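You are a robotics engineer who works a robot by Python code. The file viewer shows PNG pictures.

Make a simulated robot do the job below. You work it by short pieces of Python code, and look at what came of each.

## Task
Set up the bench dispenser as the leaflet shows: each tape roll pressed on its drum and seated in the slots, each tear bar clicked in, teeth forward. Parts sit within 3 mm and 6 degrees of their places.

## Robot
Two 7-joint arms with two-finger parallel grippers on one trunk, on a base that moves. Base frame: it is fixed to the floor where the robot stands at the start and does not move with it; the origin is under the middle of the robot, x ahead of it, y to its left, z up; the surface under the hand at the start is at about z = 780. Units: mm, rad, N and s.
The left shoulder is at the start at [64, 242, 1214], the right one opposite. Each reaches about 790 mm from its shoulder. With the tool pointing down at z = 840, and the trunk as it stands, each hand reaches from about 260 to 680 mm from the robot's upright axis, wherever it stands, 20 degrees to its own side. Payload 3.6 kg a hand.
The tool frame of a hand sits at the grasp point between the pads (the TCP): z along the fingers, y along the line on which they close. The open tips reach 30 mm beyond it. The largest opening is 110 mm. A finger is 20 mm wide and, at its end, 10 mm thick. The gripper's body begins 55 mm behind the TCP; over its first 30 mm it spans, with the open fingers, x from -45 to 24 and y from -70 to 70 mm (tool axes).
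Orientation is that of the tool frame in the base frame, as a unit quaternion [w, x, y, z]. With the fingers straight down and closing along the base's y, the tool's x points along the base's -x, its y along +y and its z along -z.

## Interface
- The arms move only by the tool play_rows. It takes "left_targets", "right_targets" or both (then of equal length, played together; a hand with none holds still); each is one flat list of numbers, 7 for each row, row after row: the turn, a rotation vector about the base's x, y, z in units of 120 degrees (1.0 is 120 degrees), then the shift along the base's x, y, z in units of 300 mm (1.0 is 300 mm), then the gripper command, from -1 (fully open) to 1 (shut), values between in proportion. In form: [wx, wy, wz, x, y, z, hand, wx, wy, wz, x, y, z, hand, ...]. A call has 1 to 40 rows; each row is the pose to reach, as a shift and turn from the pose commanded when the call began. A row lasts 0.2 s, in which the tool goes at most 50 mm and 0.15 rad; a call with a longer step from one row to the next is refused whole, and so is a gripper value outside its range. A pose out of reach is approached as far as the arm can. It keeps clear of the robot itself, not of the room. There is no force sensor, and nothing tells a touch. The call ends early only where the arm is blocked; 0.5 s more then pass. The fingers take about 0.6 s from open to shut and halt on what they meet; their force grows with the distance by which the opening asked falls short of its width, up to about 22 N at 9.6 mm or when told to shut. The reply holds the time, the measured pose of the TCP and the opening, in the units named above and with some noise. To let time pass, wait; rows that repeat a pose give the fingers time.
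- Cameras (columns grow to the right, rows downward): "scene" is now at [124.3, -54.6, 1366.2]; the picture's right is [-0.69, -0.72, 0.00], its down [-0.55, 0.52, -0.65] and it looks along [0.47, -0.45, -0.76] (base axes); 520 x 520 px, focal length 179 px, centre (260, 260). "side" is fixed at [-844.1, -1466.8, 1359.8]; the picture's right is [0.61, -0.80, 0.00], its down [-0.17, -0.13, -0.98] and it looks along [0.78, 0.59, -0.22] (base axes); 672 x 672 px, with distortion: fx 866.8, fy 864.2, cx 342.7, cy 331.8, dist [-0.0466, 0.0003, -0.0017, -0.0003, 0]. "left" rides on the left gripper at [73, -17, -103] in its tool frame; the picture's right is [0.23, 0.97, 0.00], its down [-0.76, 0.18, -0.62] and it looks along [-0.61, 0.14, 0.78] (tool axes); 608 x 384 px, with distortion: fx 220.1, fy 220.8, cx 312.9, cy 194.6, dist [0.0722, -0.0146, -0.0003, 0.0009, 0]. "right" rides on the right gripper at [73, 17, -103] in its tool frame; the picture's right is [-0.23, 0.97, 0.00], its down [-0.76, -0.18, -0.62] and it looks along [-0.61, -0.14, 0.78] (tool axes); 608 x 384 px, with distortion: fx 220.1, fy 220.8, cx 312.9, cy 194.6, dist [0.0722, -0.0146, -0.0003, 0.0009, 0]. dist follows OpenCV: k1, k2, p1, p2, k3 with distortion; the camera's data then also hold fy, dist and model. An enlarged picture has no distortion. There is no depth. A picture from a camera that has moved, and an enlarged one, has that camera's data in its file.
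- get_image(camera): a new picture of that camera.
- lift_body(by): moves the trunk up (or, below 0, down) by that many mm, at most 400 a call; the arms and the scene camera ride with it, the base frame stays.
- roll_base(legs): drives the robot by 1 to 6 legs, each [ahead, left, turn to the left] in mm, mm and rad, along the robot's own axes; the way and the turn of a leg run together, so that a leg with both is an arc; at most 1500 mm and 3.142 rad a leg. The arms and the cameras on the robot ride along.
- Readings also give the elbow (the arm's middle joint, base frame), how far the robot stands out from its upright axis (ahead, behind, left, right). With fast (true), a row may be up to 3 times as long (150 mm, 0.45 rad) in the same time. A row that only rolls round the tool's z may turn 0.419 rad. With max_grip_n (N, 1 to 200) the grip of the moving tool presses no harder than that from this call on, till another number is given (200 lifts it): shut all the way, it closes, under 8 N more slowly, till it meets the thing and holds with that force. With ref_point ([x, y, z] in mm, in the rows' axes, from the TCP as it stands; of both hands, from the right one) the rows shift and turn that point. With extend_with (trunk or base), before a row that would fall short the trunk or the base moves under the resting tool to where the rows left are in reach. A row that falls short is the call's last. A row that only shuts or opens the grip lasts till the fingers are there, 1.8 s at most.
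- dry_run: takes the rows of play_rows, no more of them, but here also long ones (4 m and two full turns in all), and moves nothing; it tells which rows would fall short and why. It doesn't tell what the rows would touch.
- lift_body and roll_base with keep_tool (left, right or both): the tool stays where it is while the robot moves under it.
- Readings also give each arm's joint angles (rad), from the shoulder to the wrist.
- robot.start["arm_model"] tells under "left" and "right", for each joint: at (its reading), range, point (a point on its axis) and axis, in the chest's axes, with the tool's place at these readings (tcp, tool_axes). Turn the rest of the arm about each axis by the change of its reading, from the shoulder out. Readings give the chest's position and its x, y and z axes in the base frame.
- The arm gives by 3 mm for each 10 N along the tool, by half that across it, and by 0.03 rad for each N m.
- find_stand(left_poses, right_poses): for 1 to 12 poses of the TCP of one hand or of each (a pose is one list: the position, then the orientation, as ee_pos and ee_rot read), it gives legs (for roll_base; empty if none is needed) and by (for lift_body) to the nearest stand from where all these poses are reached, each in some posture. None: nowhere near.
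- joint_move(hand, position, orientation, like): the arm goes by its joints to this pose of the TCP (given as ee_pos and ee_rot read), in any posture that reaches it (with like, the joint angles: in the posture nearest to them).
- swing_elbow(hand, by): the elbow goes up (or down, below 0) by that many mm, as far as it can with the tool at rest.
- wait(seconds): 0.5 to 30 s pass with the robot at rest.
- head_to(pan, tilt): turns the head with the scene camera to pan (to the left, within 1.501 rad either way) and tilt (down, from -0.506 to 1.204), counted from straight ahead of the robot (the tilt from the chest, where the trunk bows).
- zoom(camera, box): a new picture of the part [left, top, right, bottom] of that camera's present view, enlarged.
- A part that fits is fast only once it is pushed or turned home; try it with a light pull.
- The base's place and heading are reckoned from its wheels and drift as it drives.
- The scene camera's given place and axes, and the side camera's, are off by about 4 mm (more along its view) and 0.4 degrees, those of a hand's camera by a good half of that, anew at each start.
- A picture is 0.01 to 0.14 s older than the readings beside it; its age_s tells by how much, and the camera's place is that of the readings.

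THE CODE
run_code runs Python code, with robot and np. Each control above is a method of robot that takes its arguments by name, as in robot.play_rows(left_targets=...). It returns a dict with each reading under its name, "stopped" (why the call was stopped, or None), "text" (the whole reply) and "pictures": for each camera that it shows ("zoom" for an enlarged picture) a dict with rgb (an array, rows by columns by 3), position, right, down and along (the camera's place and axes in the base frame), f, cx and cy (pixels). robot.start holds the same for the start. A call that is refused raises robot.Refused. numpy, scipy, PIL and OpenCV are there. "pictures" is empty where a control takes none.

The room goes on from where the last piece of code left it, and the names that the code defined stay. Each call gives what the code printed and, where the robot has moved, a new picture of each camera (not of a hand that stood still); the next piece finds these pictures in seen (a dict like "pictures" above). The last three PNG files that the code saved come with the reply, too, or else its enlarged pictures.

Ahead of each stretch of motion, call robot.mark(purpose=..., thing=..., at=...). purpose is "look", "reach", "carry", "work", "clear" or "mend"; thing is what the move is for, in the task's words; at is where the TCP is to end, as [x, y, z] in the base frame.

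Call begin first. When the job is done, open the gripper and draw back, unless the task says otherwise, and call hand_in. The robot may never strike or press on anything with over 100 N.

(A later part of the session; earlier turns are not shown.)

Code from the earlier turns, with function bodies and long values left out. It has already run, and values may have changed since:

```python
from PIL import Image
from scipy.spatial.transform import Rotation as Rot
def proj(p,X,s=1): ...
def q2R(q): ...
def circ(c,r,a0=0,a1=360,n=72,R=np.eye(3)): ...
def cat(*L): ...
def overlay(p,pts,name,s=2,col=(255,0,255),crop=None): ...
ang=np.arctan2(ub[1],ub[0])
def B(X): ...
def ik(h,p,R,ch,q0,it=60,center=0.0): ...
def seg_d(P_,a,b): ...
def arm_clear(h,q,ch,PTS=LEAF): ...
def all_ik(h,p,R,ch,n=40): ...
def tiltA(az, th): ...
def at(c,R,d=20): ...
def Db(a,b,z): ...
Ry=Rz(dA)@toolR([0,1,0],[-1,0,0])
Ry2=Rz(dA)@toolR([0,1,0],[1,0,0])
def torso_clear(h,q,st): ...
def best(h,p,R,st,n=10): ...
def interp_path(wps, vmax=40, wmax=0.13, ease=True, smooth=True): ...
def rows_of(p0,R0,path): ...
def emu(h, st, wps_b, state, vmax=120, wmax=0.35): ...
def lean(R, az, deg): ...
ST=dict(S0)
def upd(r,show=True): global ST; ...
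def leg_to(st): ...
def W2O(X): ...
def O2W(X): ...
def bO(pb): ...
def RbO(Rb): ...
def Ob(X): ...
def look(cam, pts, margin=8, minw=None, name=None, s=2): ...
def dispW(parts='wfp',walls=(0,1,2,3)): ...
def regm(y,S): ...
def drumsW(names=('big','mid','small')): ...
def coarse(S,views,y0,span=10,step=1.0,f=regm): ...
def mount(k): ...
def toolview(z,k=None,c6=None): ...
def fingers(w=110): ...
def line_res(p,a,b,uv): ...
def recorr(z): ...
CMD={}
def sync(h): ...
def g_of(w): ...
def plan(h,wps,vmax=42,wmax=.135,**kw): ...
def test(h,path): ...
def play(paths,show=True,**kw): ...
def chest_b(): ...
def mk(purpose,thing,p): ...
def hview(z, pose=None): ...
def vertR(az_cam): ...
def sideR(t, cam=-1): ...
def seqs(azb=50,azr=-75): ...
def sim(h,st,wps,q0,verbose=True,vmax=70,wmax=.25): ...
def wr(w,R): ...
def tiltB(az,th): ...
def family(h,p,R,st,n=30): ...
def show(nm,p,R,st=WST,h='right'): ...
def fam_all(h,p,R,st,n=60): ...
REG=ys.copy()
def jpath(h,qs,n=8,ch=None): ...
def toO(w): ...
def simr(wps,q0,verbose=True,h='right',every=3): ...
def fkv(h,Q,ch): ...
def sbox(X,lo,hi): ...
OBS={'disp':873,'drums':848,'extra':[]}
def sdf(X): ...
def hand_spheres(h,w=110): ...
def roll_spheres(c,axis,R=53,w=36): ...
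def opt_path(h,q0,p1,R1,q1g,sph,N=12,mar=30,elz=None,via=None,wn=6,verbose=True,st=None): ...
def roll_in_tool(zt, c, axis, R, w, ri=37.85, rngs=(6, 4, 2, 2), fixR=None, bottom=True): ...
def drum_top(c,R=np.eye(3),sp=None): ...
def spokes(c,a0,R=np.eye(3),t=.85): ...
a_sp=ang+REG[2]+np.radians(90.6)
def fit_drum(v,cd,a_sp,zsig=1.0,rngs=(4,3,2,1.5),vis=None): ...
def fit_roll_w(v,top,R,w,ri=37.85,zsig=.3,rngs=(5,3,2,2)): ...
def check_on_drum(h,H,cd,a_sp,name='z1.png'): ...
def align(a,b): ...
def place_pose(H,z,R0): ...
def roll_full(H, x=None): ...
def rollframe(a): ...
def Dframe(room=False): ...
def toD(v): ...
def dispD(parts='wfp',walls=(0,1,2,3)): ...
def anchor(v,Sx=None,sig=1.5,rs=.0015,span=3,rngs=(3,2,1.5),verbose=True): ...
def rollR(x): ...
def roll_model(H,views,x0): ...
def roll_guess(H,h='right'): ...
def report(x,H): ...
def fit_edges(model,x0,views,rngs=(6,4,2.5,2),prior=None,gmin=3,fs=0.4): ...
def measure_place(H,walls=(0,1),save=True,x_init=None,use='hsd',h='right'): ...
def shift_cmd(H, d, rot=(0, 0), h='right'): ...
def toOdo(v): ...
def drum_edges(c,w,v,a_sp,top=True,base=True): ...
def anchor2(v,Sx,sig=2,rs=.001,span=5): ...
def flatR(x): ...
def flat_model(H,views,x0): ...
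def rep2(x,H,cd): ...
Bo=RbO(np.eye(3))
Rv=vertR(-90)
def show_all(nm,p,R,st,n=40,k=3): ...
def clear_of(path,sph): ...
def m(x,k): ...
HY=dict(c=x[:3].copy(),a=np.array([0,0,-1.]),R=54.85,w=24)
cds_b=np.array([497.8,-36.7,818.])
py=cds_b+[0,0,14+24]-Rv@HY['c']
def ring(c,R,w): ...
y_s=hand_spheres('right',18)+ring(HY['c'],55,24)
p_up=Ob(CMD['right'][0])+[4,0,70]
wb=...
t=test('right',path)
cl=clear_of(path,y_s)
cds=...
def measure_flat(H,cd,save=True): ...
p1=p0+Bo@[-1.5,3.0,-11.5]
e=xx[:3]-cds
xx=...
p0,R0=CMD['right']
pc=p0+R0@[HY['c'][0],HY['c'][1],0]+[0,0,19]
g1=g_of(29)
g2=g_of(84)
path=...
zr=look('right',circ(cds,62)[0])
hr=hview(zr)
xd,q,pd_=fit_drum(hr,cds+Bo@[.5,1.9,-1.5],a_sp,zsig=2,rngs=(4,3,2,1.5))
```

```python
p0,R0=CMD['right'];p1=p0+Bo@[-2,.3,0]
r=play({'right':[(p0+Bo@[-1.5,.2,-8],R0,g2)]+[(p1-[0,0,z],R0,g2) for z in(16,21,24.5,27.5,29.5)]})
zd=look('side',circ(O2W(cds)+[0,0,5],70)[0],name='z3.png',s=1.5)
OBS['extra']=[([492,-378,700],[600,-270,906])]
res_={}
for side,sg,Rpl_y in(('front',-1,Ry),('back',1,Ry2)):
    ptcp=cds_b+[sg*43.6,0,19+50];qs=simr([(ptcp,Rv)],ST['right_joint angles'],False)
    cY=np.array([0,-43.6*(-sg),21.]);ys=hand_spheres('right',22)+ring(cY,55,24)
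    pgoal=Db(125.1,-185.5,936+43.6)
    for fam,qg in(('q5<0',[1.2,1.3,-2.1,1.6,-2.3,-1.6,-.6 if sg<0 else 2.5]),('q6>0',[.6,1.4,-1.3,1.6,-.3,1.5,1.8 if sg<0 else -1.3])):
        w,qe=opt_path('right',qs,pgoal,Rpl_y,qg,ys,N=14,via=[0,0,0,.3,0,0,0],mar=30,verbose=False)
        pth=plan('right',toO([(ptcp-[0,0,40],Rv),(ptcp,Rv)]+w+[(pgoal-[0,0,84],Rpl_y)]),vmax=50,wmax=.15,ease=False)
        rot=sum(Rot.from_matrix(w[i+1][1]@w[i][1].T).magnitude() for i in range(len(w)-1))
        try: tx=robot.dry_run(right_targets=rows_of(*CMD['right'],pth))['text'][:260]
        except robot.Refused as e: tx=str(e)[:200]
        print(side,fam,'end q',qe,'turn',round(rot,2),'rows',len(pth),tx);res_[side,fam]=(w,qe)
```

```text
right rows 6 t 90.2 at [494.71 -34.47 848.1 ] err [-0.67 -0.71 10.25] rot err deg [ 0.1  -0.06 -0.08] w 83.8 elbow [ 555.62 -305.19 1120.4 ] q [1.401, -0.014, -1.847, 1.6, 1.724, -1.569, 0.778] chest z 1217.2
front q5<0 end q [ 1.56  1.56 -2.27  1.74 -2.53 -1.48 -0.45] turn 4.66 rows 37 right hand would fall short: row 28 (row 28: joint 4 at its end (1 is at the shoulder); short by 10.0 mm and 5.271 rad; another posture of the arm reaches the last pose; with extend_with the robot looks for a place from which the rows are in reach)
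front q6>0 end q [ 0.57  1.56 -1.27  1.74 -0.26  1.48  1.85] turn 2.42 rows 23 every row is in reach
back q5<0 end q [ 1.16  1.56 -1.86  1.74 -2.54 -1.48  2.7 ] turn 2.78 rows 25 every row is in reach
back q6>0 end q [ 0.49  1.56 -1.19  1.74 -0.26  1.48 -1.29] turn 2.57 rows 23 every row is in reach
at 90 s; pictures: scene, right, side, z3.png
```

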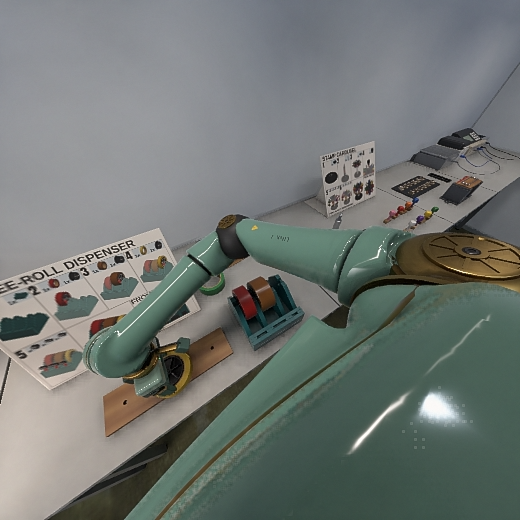

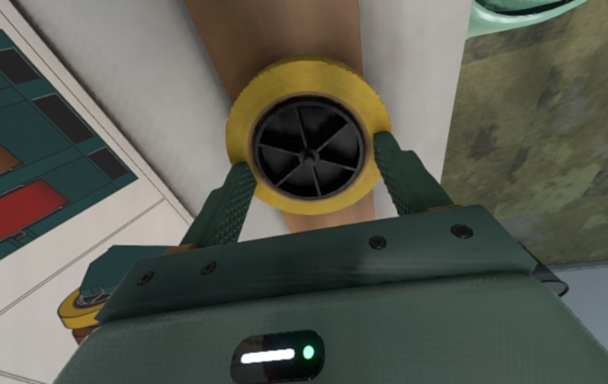

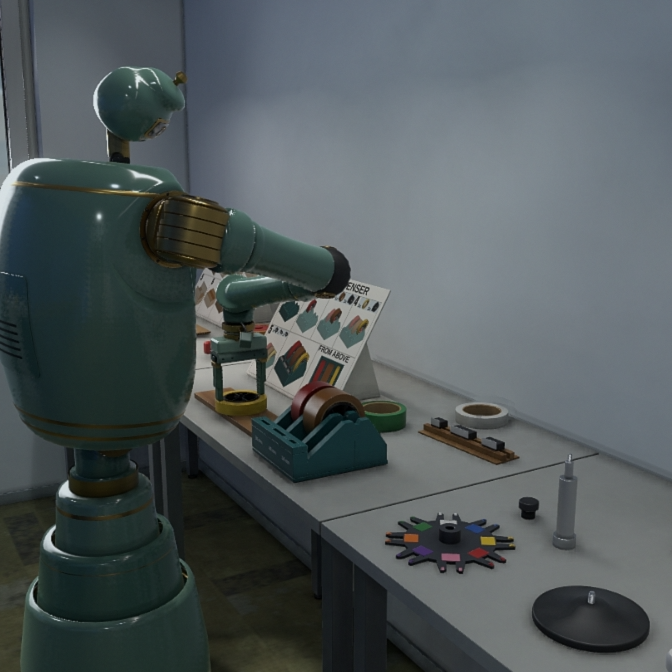

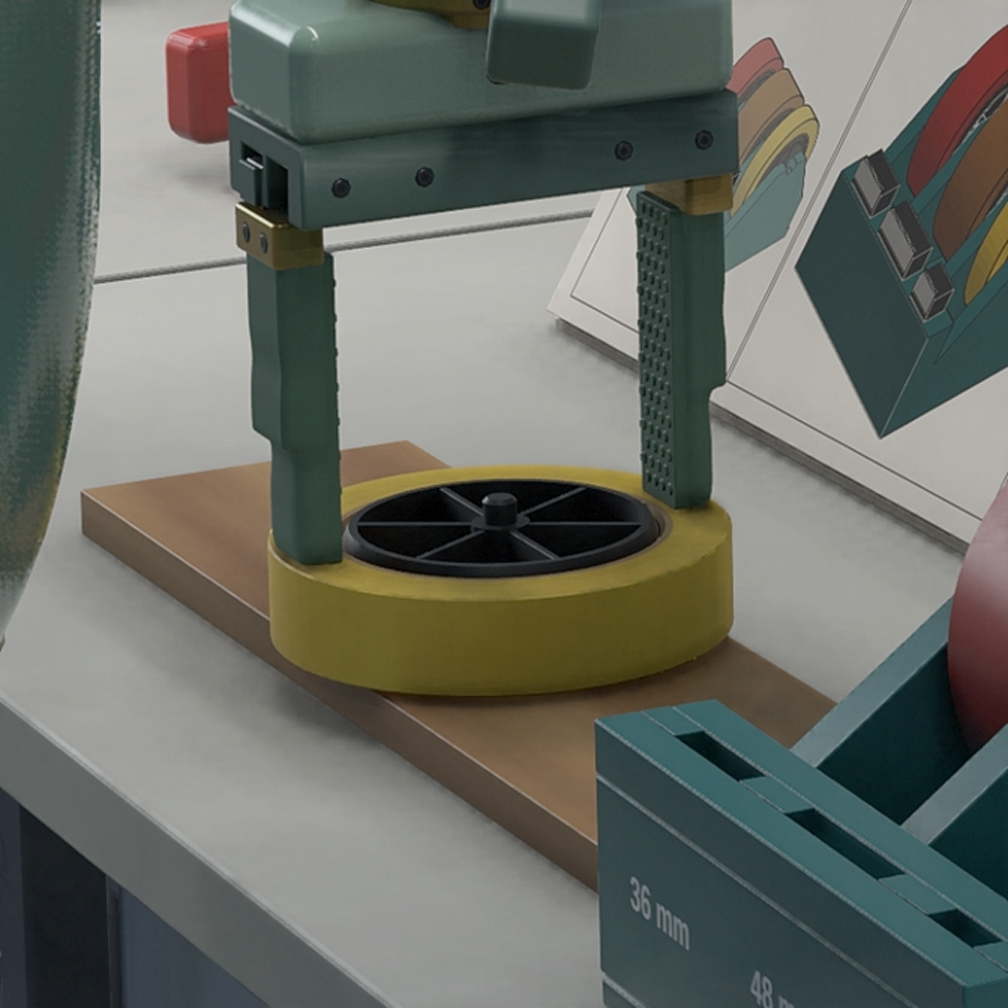

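```python
import inspect
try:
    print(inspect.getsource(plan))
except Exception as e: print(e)
import dis
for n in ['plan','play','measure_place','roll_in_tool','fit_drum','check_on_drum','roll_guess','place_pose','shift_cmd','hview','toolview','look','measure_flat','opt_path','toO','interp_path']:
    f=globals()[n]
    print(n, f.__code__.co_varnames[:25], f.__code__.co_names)
print(ST['right_ee_pos'], ST['right_gripper_width'], Ob(np.array(ST['right_ee_pos'])))
print(res_.keys())
zl=robot.get_image(camera='right')['pictures']['right']
Image.fromarray(zl['rgb']).resize((1216,768),Image.LANCZOS).save('z1.png')
```

```text
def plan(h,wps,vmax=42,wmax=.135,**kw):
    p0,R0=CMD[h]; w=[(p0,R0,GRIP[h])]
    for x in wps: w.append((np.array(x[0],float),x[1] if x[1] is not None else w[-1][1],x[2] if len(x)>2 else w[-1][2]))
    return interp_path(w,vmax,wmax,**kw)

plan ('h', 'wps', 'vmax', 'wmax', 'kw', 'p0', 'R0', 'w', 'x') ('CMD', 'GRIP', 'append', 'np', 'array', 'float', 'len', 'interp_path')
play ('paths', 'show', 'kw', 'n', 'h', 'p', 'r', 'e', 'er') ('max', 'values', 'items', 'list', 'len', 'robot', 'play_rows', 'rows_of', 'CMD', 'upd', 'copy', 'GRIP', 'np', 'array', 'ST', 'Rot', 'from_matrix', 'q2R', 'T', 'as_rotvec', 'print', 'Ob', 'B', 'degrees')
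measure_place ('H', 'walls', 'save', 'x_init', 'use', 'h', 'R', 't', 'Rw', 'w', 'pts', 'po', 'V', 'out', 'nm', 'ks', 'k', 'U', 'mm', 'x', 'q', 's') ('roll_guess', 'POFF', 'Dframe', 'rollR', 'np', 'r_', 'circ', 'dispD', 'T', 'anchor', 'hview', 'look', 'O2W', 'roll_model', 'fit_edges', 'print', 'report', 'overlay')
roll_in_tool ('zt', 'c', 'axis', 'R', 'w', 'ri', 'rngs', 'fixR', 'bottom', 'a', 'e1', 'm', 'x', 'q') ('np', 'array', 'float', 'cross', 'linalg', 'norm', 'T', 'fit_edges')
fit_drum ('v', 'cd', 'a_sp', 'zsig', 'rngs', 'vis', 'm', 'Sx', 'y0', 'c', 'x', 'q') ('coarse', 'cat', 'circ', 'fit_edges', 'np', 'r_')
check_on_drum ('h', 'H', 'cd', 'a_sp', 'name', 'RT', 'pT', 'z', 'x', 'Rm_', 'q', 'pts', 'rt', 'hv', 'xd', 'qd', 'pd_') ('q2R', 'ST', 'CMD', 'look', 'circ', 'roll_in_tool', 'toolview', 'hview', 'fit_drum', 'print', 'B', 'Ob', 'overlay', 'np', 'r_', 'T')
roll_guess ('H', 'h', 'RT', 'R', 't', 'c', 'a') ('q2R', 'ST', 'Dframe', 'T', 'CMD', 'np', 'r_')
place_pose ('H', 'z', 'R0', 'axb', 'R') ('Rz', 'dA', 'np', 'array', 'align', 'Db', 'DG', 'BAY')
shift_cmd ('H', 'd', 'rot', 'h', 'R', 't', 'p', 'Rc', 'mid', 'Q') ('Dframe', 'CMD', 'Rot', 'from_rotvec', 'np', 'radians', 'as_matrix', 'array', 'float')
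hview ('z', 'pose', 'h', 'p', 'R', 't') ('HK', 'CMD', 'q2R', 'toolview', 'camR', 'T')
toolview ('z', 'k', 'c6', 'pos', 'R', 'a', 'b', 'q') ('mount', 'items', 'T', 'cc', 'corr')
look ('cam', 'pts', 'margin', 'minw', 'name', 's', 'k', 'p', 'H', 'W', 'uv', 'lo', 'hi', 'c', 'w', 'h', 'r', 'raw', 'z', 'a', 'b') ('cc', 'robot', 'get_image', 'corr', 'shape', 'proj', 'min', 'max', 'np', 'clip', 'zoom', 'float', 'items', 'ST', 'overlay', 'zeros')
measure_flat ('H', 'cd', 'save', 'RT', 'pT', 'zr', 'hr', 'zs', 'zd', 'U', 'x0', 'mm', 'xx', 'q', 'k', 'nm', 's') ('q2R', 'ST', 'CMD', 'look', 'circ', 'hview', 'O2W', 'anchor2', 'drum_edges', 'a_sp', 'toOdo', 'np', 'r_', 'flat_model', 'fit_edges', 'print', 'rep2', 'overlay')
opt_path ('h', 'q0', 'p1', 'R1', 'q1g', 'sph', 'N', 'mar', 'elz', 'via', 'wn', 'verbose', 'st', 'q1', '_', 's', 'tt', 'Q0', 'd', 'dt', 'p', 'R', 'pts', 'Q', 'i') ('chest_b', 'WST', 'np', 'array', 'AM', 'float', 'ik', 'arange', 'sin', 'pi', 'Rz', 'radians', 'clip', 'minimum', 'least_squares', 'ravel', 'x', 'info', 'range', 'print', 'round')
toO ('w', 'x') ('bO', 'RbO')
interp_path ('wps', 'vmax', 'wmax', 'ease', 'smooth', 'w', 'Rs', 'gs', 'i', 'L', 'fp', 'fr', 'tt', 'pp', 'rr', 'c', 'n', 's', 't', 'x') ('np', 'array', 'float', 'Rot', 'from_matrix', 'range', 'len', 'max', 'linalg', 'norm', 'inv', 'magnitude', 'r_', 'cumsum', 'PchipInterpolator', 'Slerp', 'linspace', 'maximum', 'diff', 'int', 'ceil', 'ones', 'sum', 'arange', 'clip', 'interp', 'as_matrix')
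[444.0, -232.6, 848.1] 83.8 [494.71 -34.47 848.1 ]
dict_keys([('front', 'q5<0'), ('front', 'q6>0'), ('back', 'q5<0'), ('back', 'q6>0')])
at 90 s; pictures: z1.png
```

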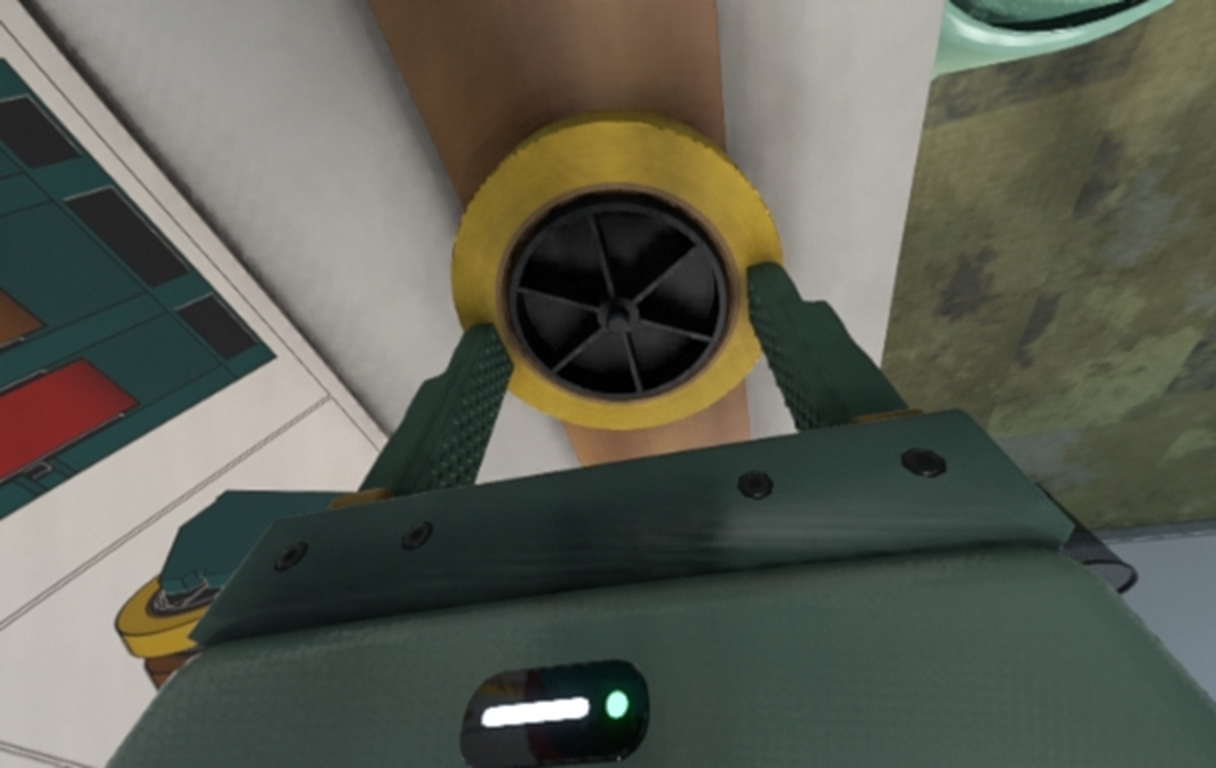

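```python
cdO=xd[:3].copy(); cdB=Ob(cdO); print(cdB)
gp=g_of(26.5)
pA=np.array([cdB[0]-44.25,cdB[1],853.])
wps=toO([([495.4,-33.8,858],Rv,g2),([476,-33.8,864],Rv,g_of(45)),([pA[0]+3,pA[1],862],Rv,gp),(pA,Rv,gp)])
path=plan('right',wps,vmax=22)
print(test('right',path))
for p,R,g in path: print(Ob(p).round(1),round((1-g)*55,1))
mk('reach','yellow tape roll on its drum',bO([pA[0],pA[1],837.5]))
r=play({'right':path})
RT=q2R(ST['right_ee_rot']);pT=CMD['right'][0]
z=look('right',np.r_[circ(cdO,60)[0],pT+fingers(27)[0]@RT.T]);hv=hview(z)
xd3,qd,pd_=fit_drum(hv,cdO,a_sp,zsig=1.5);print(Ob(xd3[:3]),np.degrees(xd3[3]),np.degrees(a_sp),qd,'in tool',RT.T@(xd3[:3]-pT))
overlay(hv,np.r_[pd_,pT+fingers(ST['right_gripper_width'])[0]@RT.T],'z1.png',2)
```

```text
[494.92 -33.75 817.17]
(5, 'every row is in reach')
[495.4 -33.8 848.9] 84.0
[487.7 -33.8 862.3] 63.7
[469.5 -33.8 863.9] 40.1
[452.3 -33.8 860.1] 26.5
[450.7 -33.8 853. ] 26.5
right rows 5 t 91.6 at [451.35 -34.44 855.2 ] err [ 0.68 -0.69  2.2 ] rot err deg [ 0.1  -0.06 -0.08] w 26.4 elbow [ 551.84 -295.16 1124.4 ] q [1.422, -0.052, -1.885, 1.724, 1.717, -1.583, 0.951] chest z 1216.9
[495.98 -34.44 815.64] 66.77907891404882 67.26551767442801 (np.float64(0.08499318131206085), np.float64(0.935251798561151), 278) in tool [  0.69 -45.27  37.41]
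at 92 s; pictures: scene, right, side, z1.png
```

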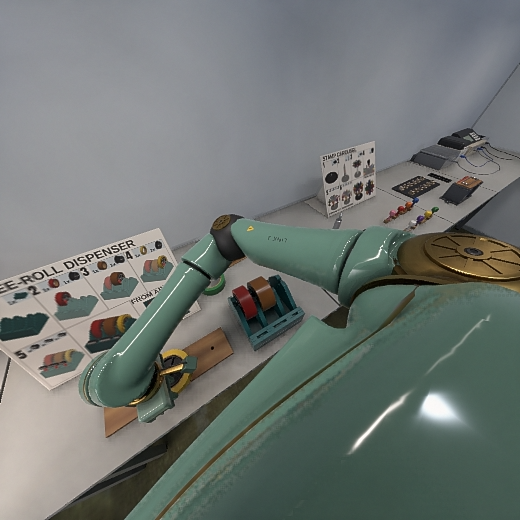

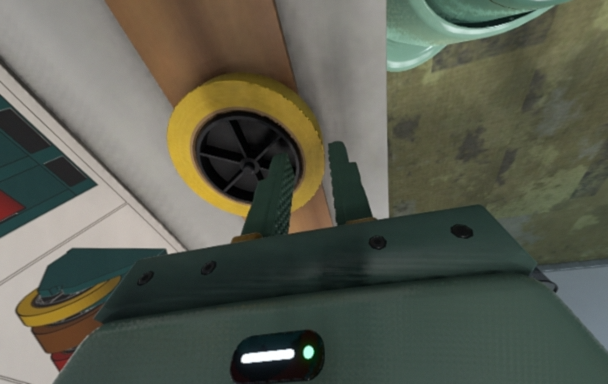

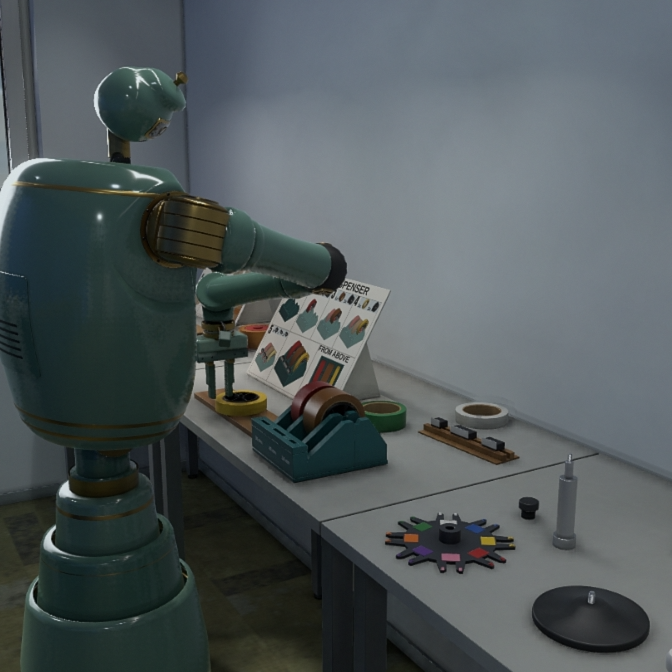

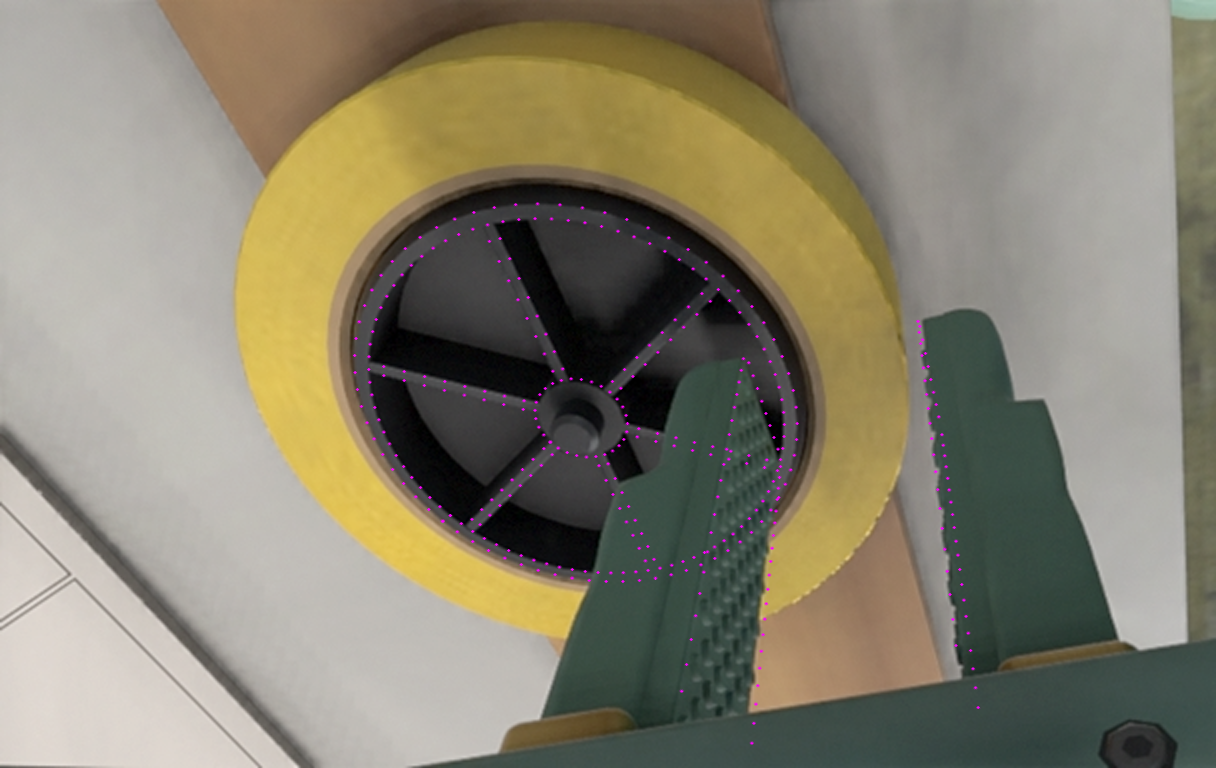

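```python
cT=RT.T@(xd3[:3]-pT)
x,Rm_,q,pts=roll_in_tool(toolview(z),cT+[0,0,2],[0,0,-1],54.85,24,bottom=False,fixR=54.85)
print('roll top in tool',x,q,'drum top',cT)
pG=np.array([451.6,-34.3,836.5])
path=plan('right',toO([([pG[0],pG[1],848],Rv,gp),(pG,Rv,gp)]),vmax=9)
r=play({'right':path})
RT=q2R(ST['right_ee_rot']);pT=CMD['right'][0]
z=look('right',np.r_[circ(cdO,60)[0],pT+fingers(27)[0]@RT.T]);hv=hview(z)
xd4,qd,pd_=fit_drum(hv,cdO,a_sp,zsig=2);print(Ob(xd4[:3]),np.degrees(xd4[3]),qd,'in tool',RT.T@(xd4[:3]-pT))
overlay(hv,np.r_[pd_,pT+fingers(ST['right_gripper_width'])[0]@RT.T],'z1.png',2)
```

```text
roll top in tool [  0.73 -45.23  39.8    0.    -0.01  54.84  38.15] (np.float64(0.013485788054286019), np.float64(0.9701834862385321), 436) drum top [  0.69 -45.27  37.41]
right rows 2 t 92.4 at [448.61 -36.93 848.7 ] err [-3.   -2.62 12.2 ] rot err deg [ 0.13 -1.05  0.08] w 26.1 elbow [ 550.91 -293.5  1119.3 ] q [1.41, -0.059, -1.897, 1.714, 1.691, -1.581, 0.955] chest z 1217.6
[492.94 -38.31 817.09] 67.2734276047581 (np.float64(0.003355295385314131), np.float64(0.9594594594594594), 222) in tool [  4.12 -40.97  20.16]
at 92 s; pictures: scene, right, side, z1.png
```

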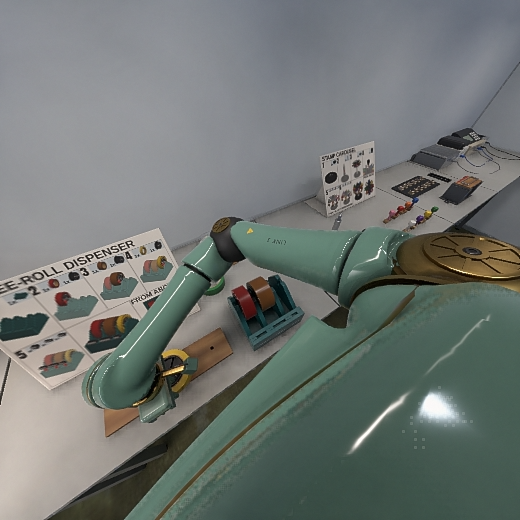

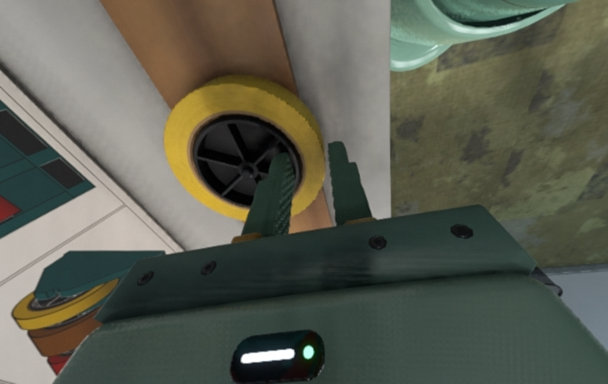

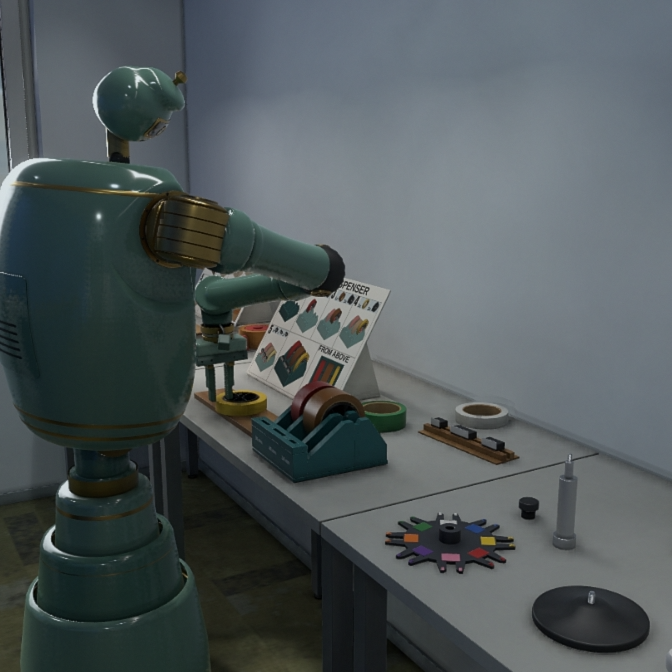

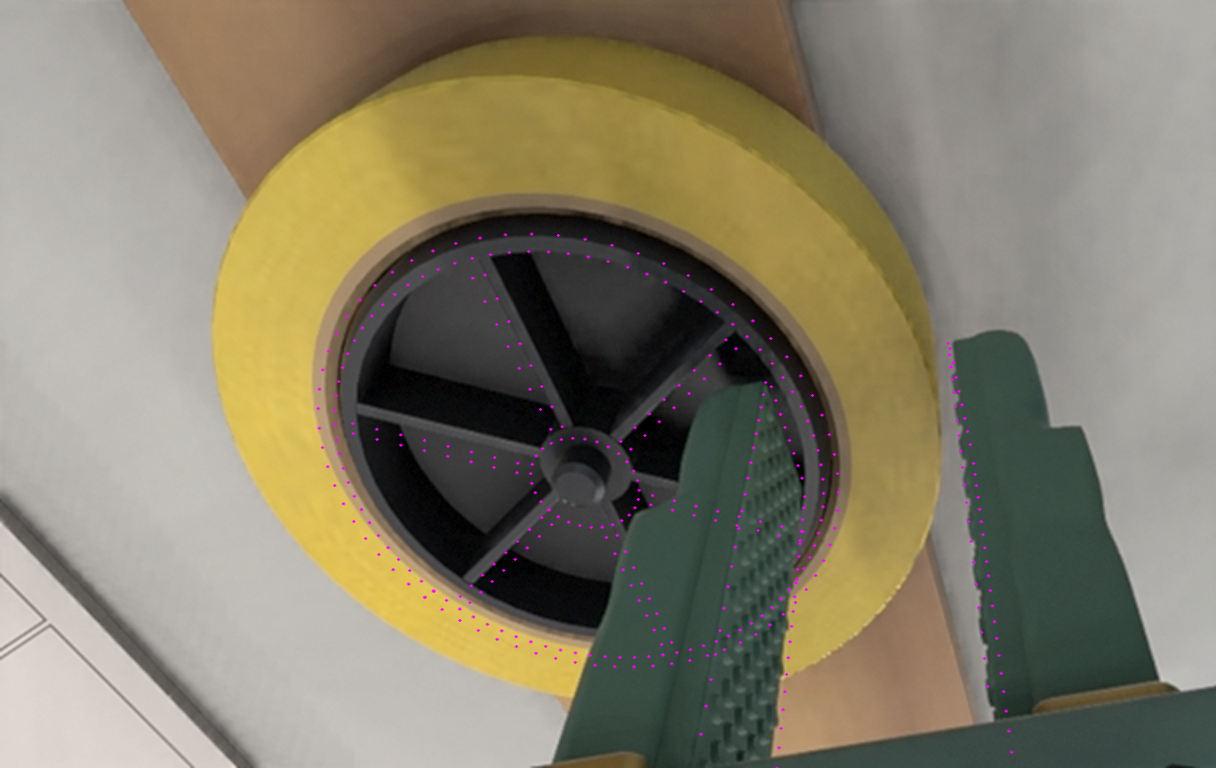

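```python
def drum_in_tool(z,c0,asp):
    # drum top centre in the tool frame (tool about vertical)
    RT=q2R(z['st']['right_ee_rot']);hv=hview(z,(np.array([0,0,0.]),RT))
    x,q,p=fit_drum(hv,RT@np.array(c0,float),asp,zsig=3,rngs=(5,3,2,1.5));return RT.T@x[:3],x[3],q,p,hv,RT
x,Rm_,q,pts=roll_in_tool(toolview(z),[0,-46,33],[0,0,-1],54.85,24,bottom=False,fixR=54.85)
print('roll top',x,q,np.degrees(x[3:5]))
c,asp,q,pd_,hv,RT=drum_in_tool(z,x[:3]-[0,0,2.3],a_sp);print(c,np.degrees(asp),q)
overlay(hv,np.r_[pd_,fingers(ST['right_gripper_width'])[0]@RT.T,pts@RT.T],'z1.png',2)
print('spoke dirs in tool deg',[round(np.degrees(np.arctan2(*(RT.T@np.array([np.cos(asp+i*np.pi/3),np.sin(asp+i*np.pi/3),0]))[[1,0]])),1) for i in range(6)])
zs=look('side',circ(O2W(cdO)+[0,0,15],70)[0],name='z2.png',s=1.5)
```

```text
roll top [  0.39 -45.26  34.67   0.02  -0.    54.85  38.15] (np.float64(0.010483237868150752), np.float64(0.9535962877030162), 431) [ 0.96 -0.2 ]
[  0.31 -45.41  32.34] 66.93876323933452 (np.float64(0.0010647684878537019), np.float64(0.9466192170818505), 281)
spoke dirs in tool deg [np.float64(179.8), np.float64(119.8), np.float64(59.8), np.float64(-0.2), np.float64(-60.2), np.float64(-120.2)]
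at 92 s; pictures: z1.png, z2.png
```

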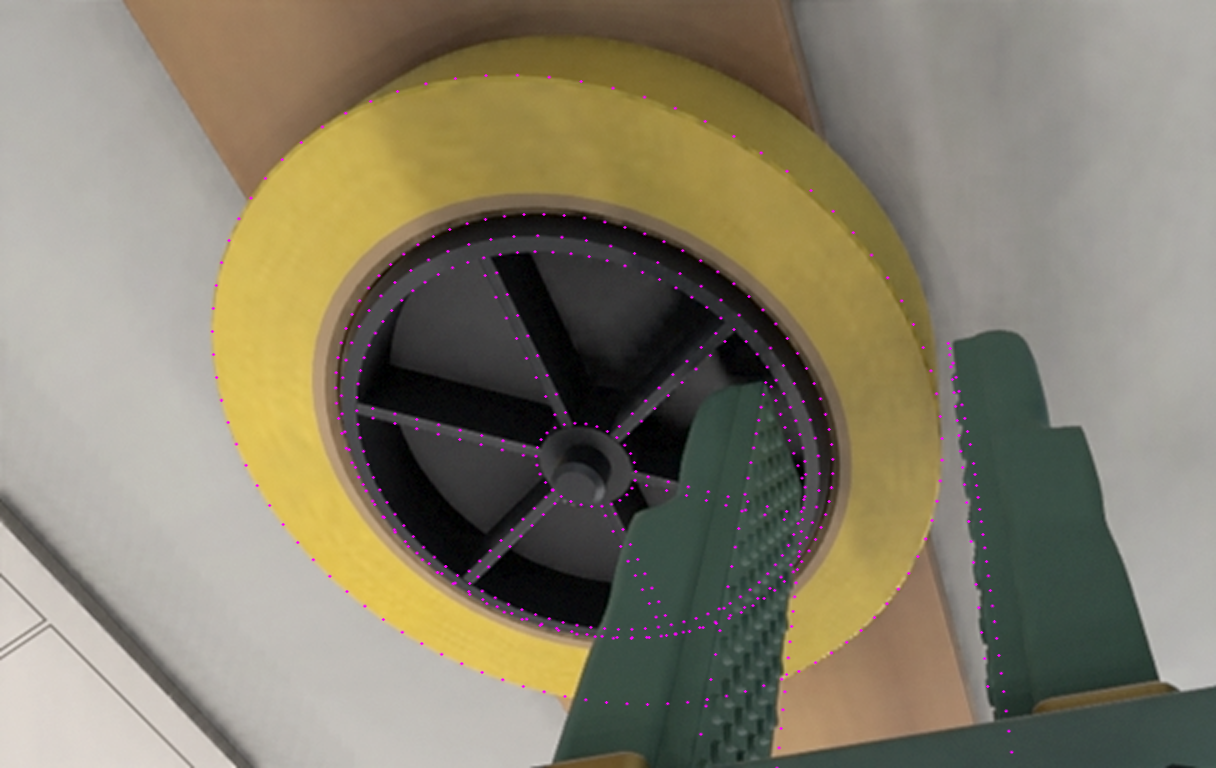

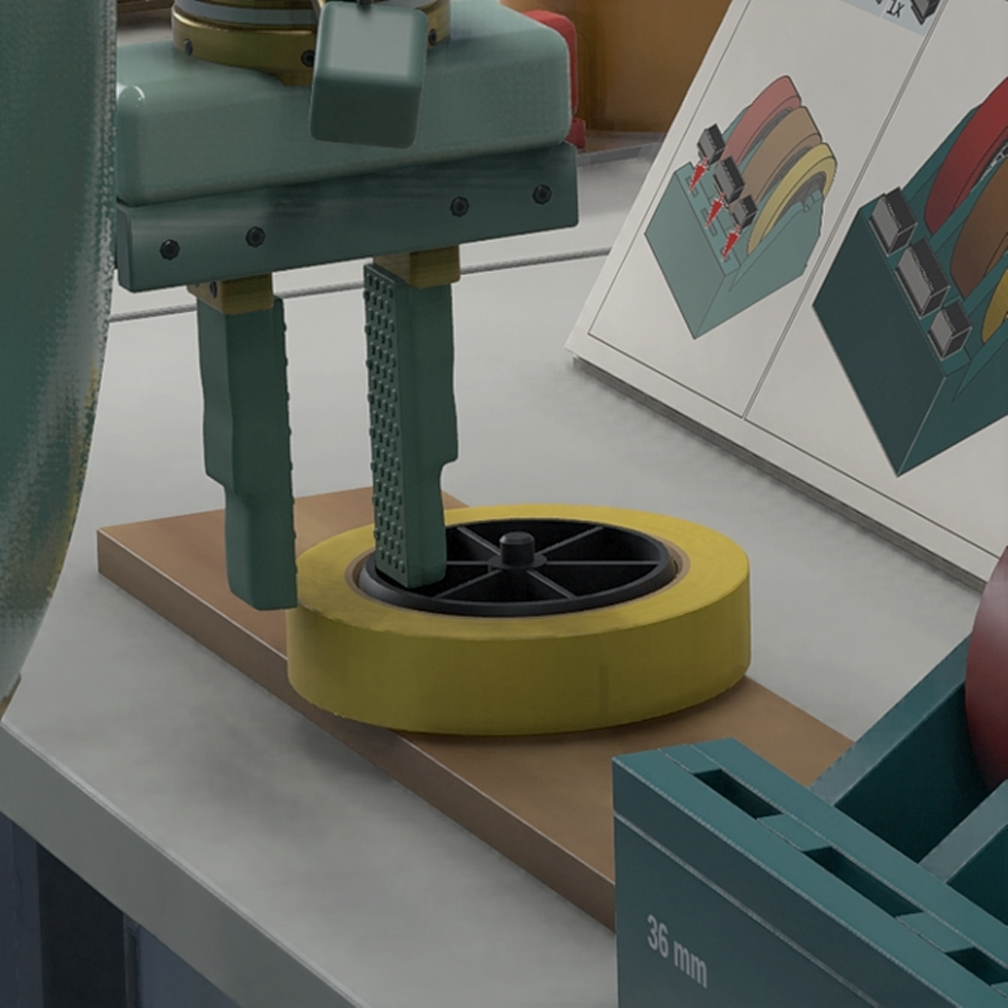

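```python
mk('mend','yellow tape roll on its drum',bO([452.5,-34.3,836.5]))
r=play({'right':plan('right',toO([([452.5,-34.3,849.5],Rv,gp)]),vmax=14)})
def chk(c0=[0,-45,35],name='z1.png'):
    RT=q2R(ST['right_ee_rot']);pT=CMD['right'][0]
    z=look('right',np.r_[circ(np.array(c0,float),60)[0],fingers(27)[0]]@RT.T+pT)
    x,Rm_,q,pts=roll_in_tool(toolview(z),np.array(c0)+[0,0,2.3],[0,0,-1],54.85,24,bottom=False,fixR=54.85);print('roll top',x,q,np.degrees(x[3:5]))
    c,asp,q,pd_,hv,RT=drum_in_tool(z,x[:3]-[0,0,2.3],a_sp);print('drum',c,np.degrees(asp),q)
    overlay(hv,np.r_[pd_,fingers(ST['right_gripper_width'])[0]@RT.T,pts@RT.T],name,2);return x,Rm_,c
x,Rm_,c=chk([0,-44.5,33.5])
```

```text
right rows 1 t 93.0 at [451.64 -34.86 849.6 ] err [-0.86 -0.56  0.1 ] rot err deg [ 0.03 -0.16 -0.08] w 26.6 elbow [ 552.99 -293.79 1120.7 ] q [1.414, -0.056, -1.89, 1.712, 1.707, -1.576, 0.941] chest z 1217.2
roll top [  0.92 -45.53  35.19   0.03   0.01  54.85  38.15] (np.float64(0.0014671755366535422), np.float64(0.9667519181585678), 391) [1.5  0.41]
drum [  0.75 -45.82  32.38] 66.58907478173029 (np.float64(0.014266363204948007), np.float64(0.9345454545454546), 275)
at 93 s; pictures: scene, side, z1.png
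```

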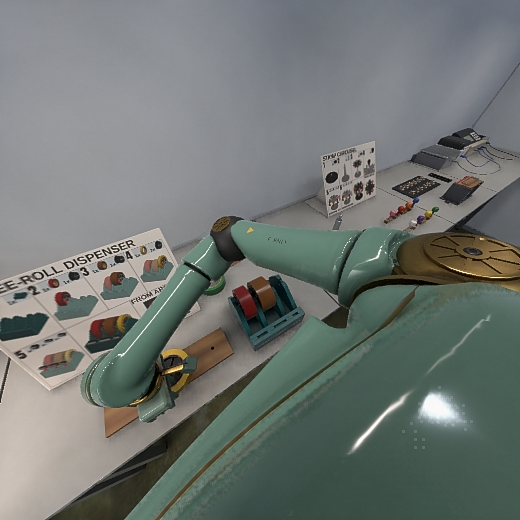

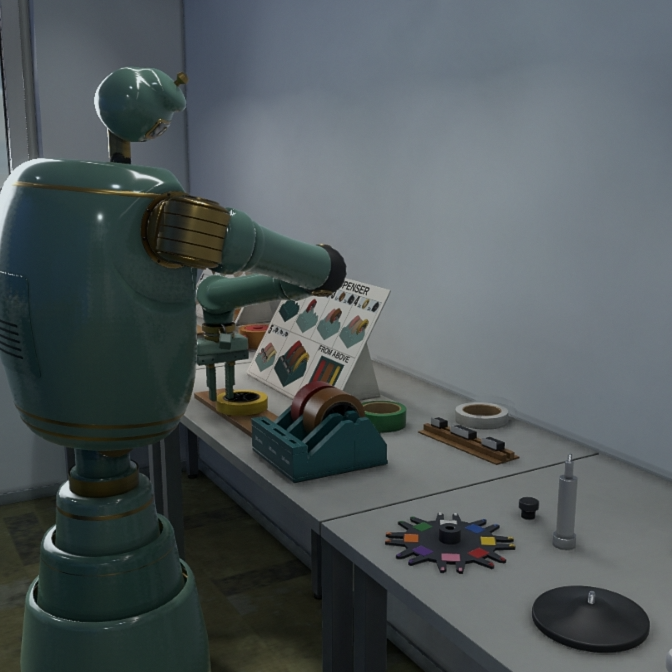

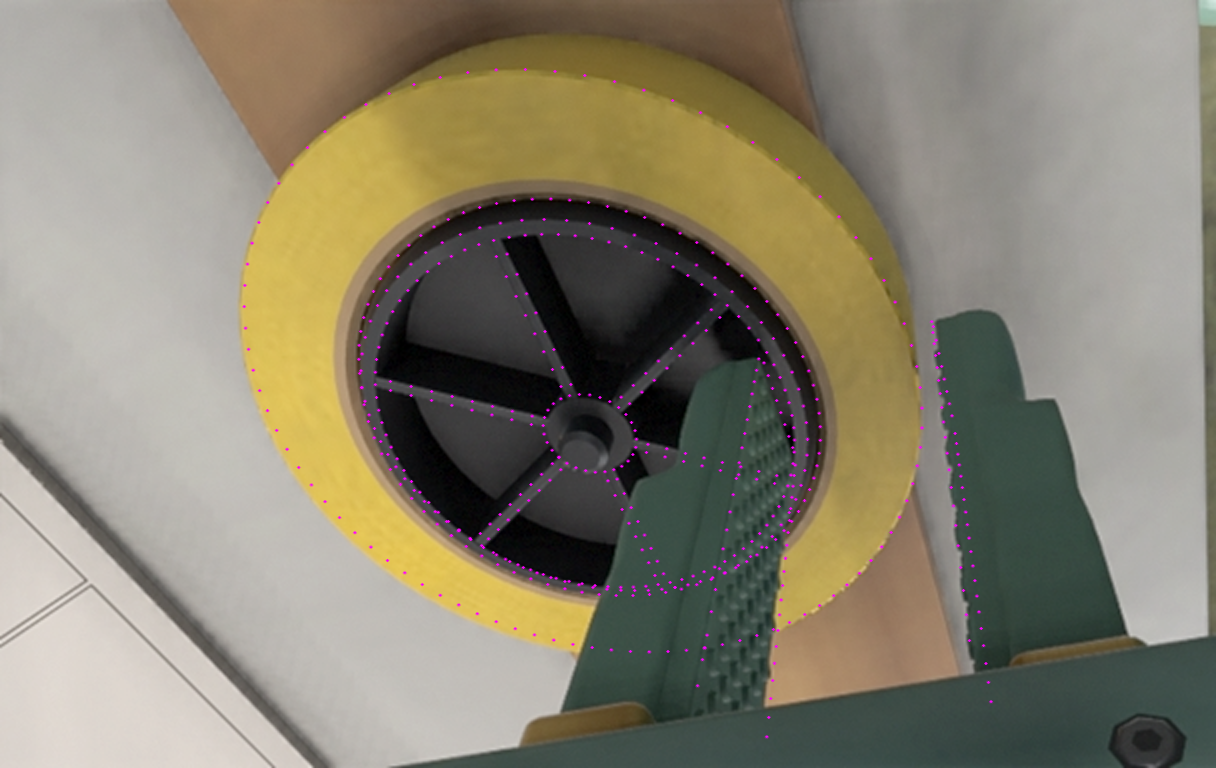

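```python
r=play({'right':plan('right',toO([([453.8,-34.7,852.0],Rv,gp)]),vmax=14)})
x,Rm_,c=chk([0.5,-44.5,34.5])
```

```text
right rows 1 t 93.6 at [453.38 -35.09 852.4 ] err [-0.43 -0.39  0.4 ] rot err deg [ 0.    0.   -0.08] w 26.6 elbow [ 554.78 -294.66 1123.1 ] q [1.419, -0.049, -1.885, 1.714, 1.714, -1.578, 0.935] chest z 1217.4
roll top [  0.23 -44.71  36.93   0.    -0.    54.84  38.15] (np.float64(0.014106158771944877), np.float64(0.9697674418604652), 430) [ 0.16 -0.19]
drum [  0.06 -44.96  34.91] 66.68972752196137 (np.float64(0.007825416972466649), np.float64(0.9522058823529411), 272)
at 94 s; pictures: scene, side, z1.png
```

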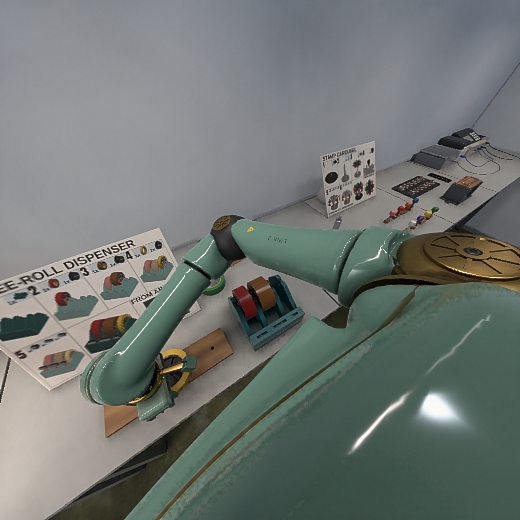

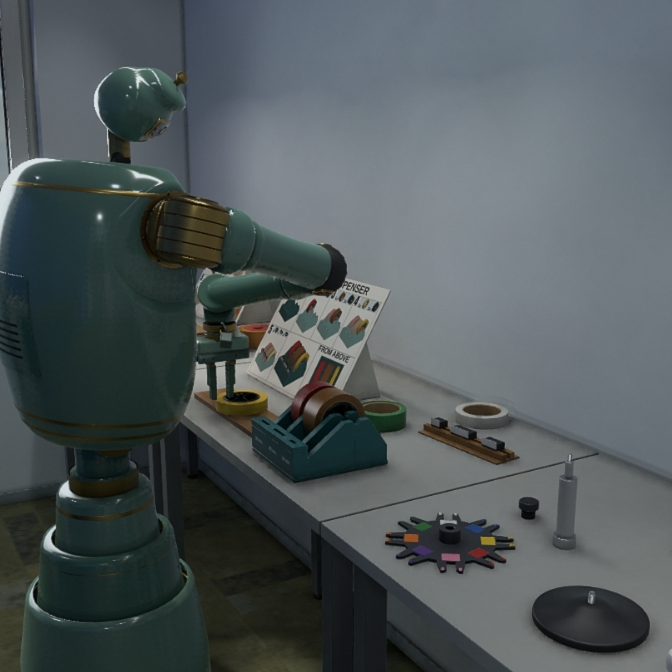

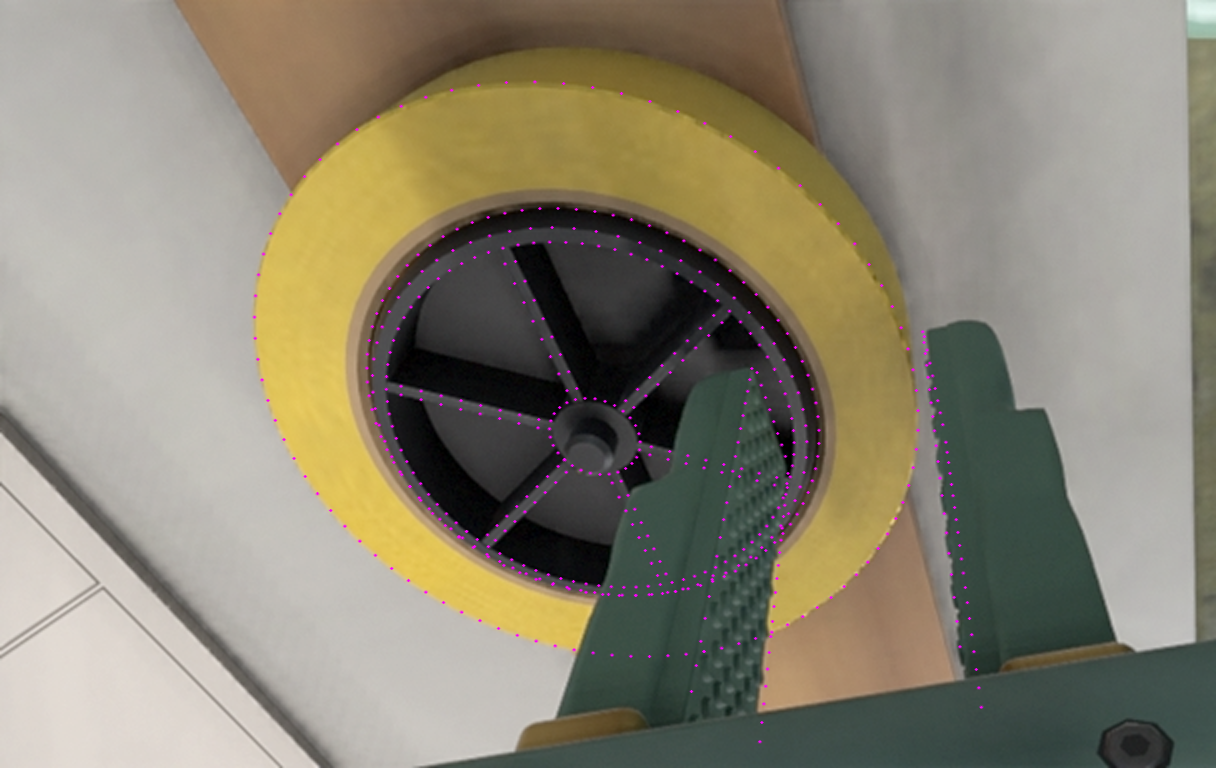

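```python
zs2=look('side',circ(O2W(cdO)+[-10,10,15],60)[0])
def side_rel(zs,w,name):
    v=toOdo(zs);RT=q2R(zs['st']['right_ee_rot'])
    def md(x,k): return cat(circ(x[:3],33.85,n=90),circ(x[:3]-[0,0,2.2],54.8,n=120))
    c0=bO(cds_b); y0=coarse(md(c0,0),{'v':v},[0,0,0,0],3,.5)
    al=(c0-v['position']);al/=np.linalg.norm(al)
    xdm,q=fit_edges(md,c0+[y0[0],y0[1],0],{'v':v},rngs=(4,3,2,1.5),gmin=2,prior=lambda x:np.array([(x-c0)@al*3]));print(Ob(xdm),q)
    im=overlay(v,md(xdm,0)[0],name,2);return v,xdm
v1,x1_=side_rel(zs,26.1,'z1.png');v2,x2_=side_rel(zs2,26.6,'z2.png')
al=x1_-v1['position'];print(B(al/np.linalg.norm(al)), v1['f']/np.linalg.norm(al)*2, v2['f']/np.linalg.norm(al)*2)
print(proj(v1,x1_,2),proj(v2,x2_,2))
```

```text
[496.38 -36.29 817.43] (np.float64(0.019924583258698884), np.float64(0.9326599326599326), 297)
[497.91 -36.85 817.74] (np.float64(0.02639525763654431), np.float64(0.9506578947368421), 304)
[ 0.38  0.88 -0.29] 5.538060426059092 5.533990685270265
[[690.41 747.84]] [[778.59 743.13]]
at 94 s; pictures: z1.png, z2.png
```

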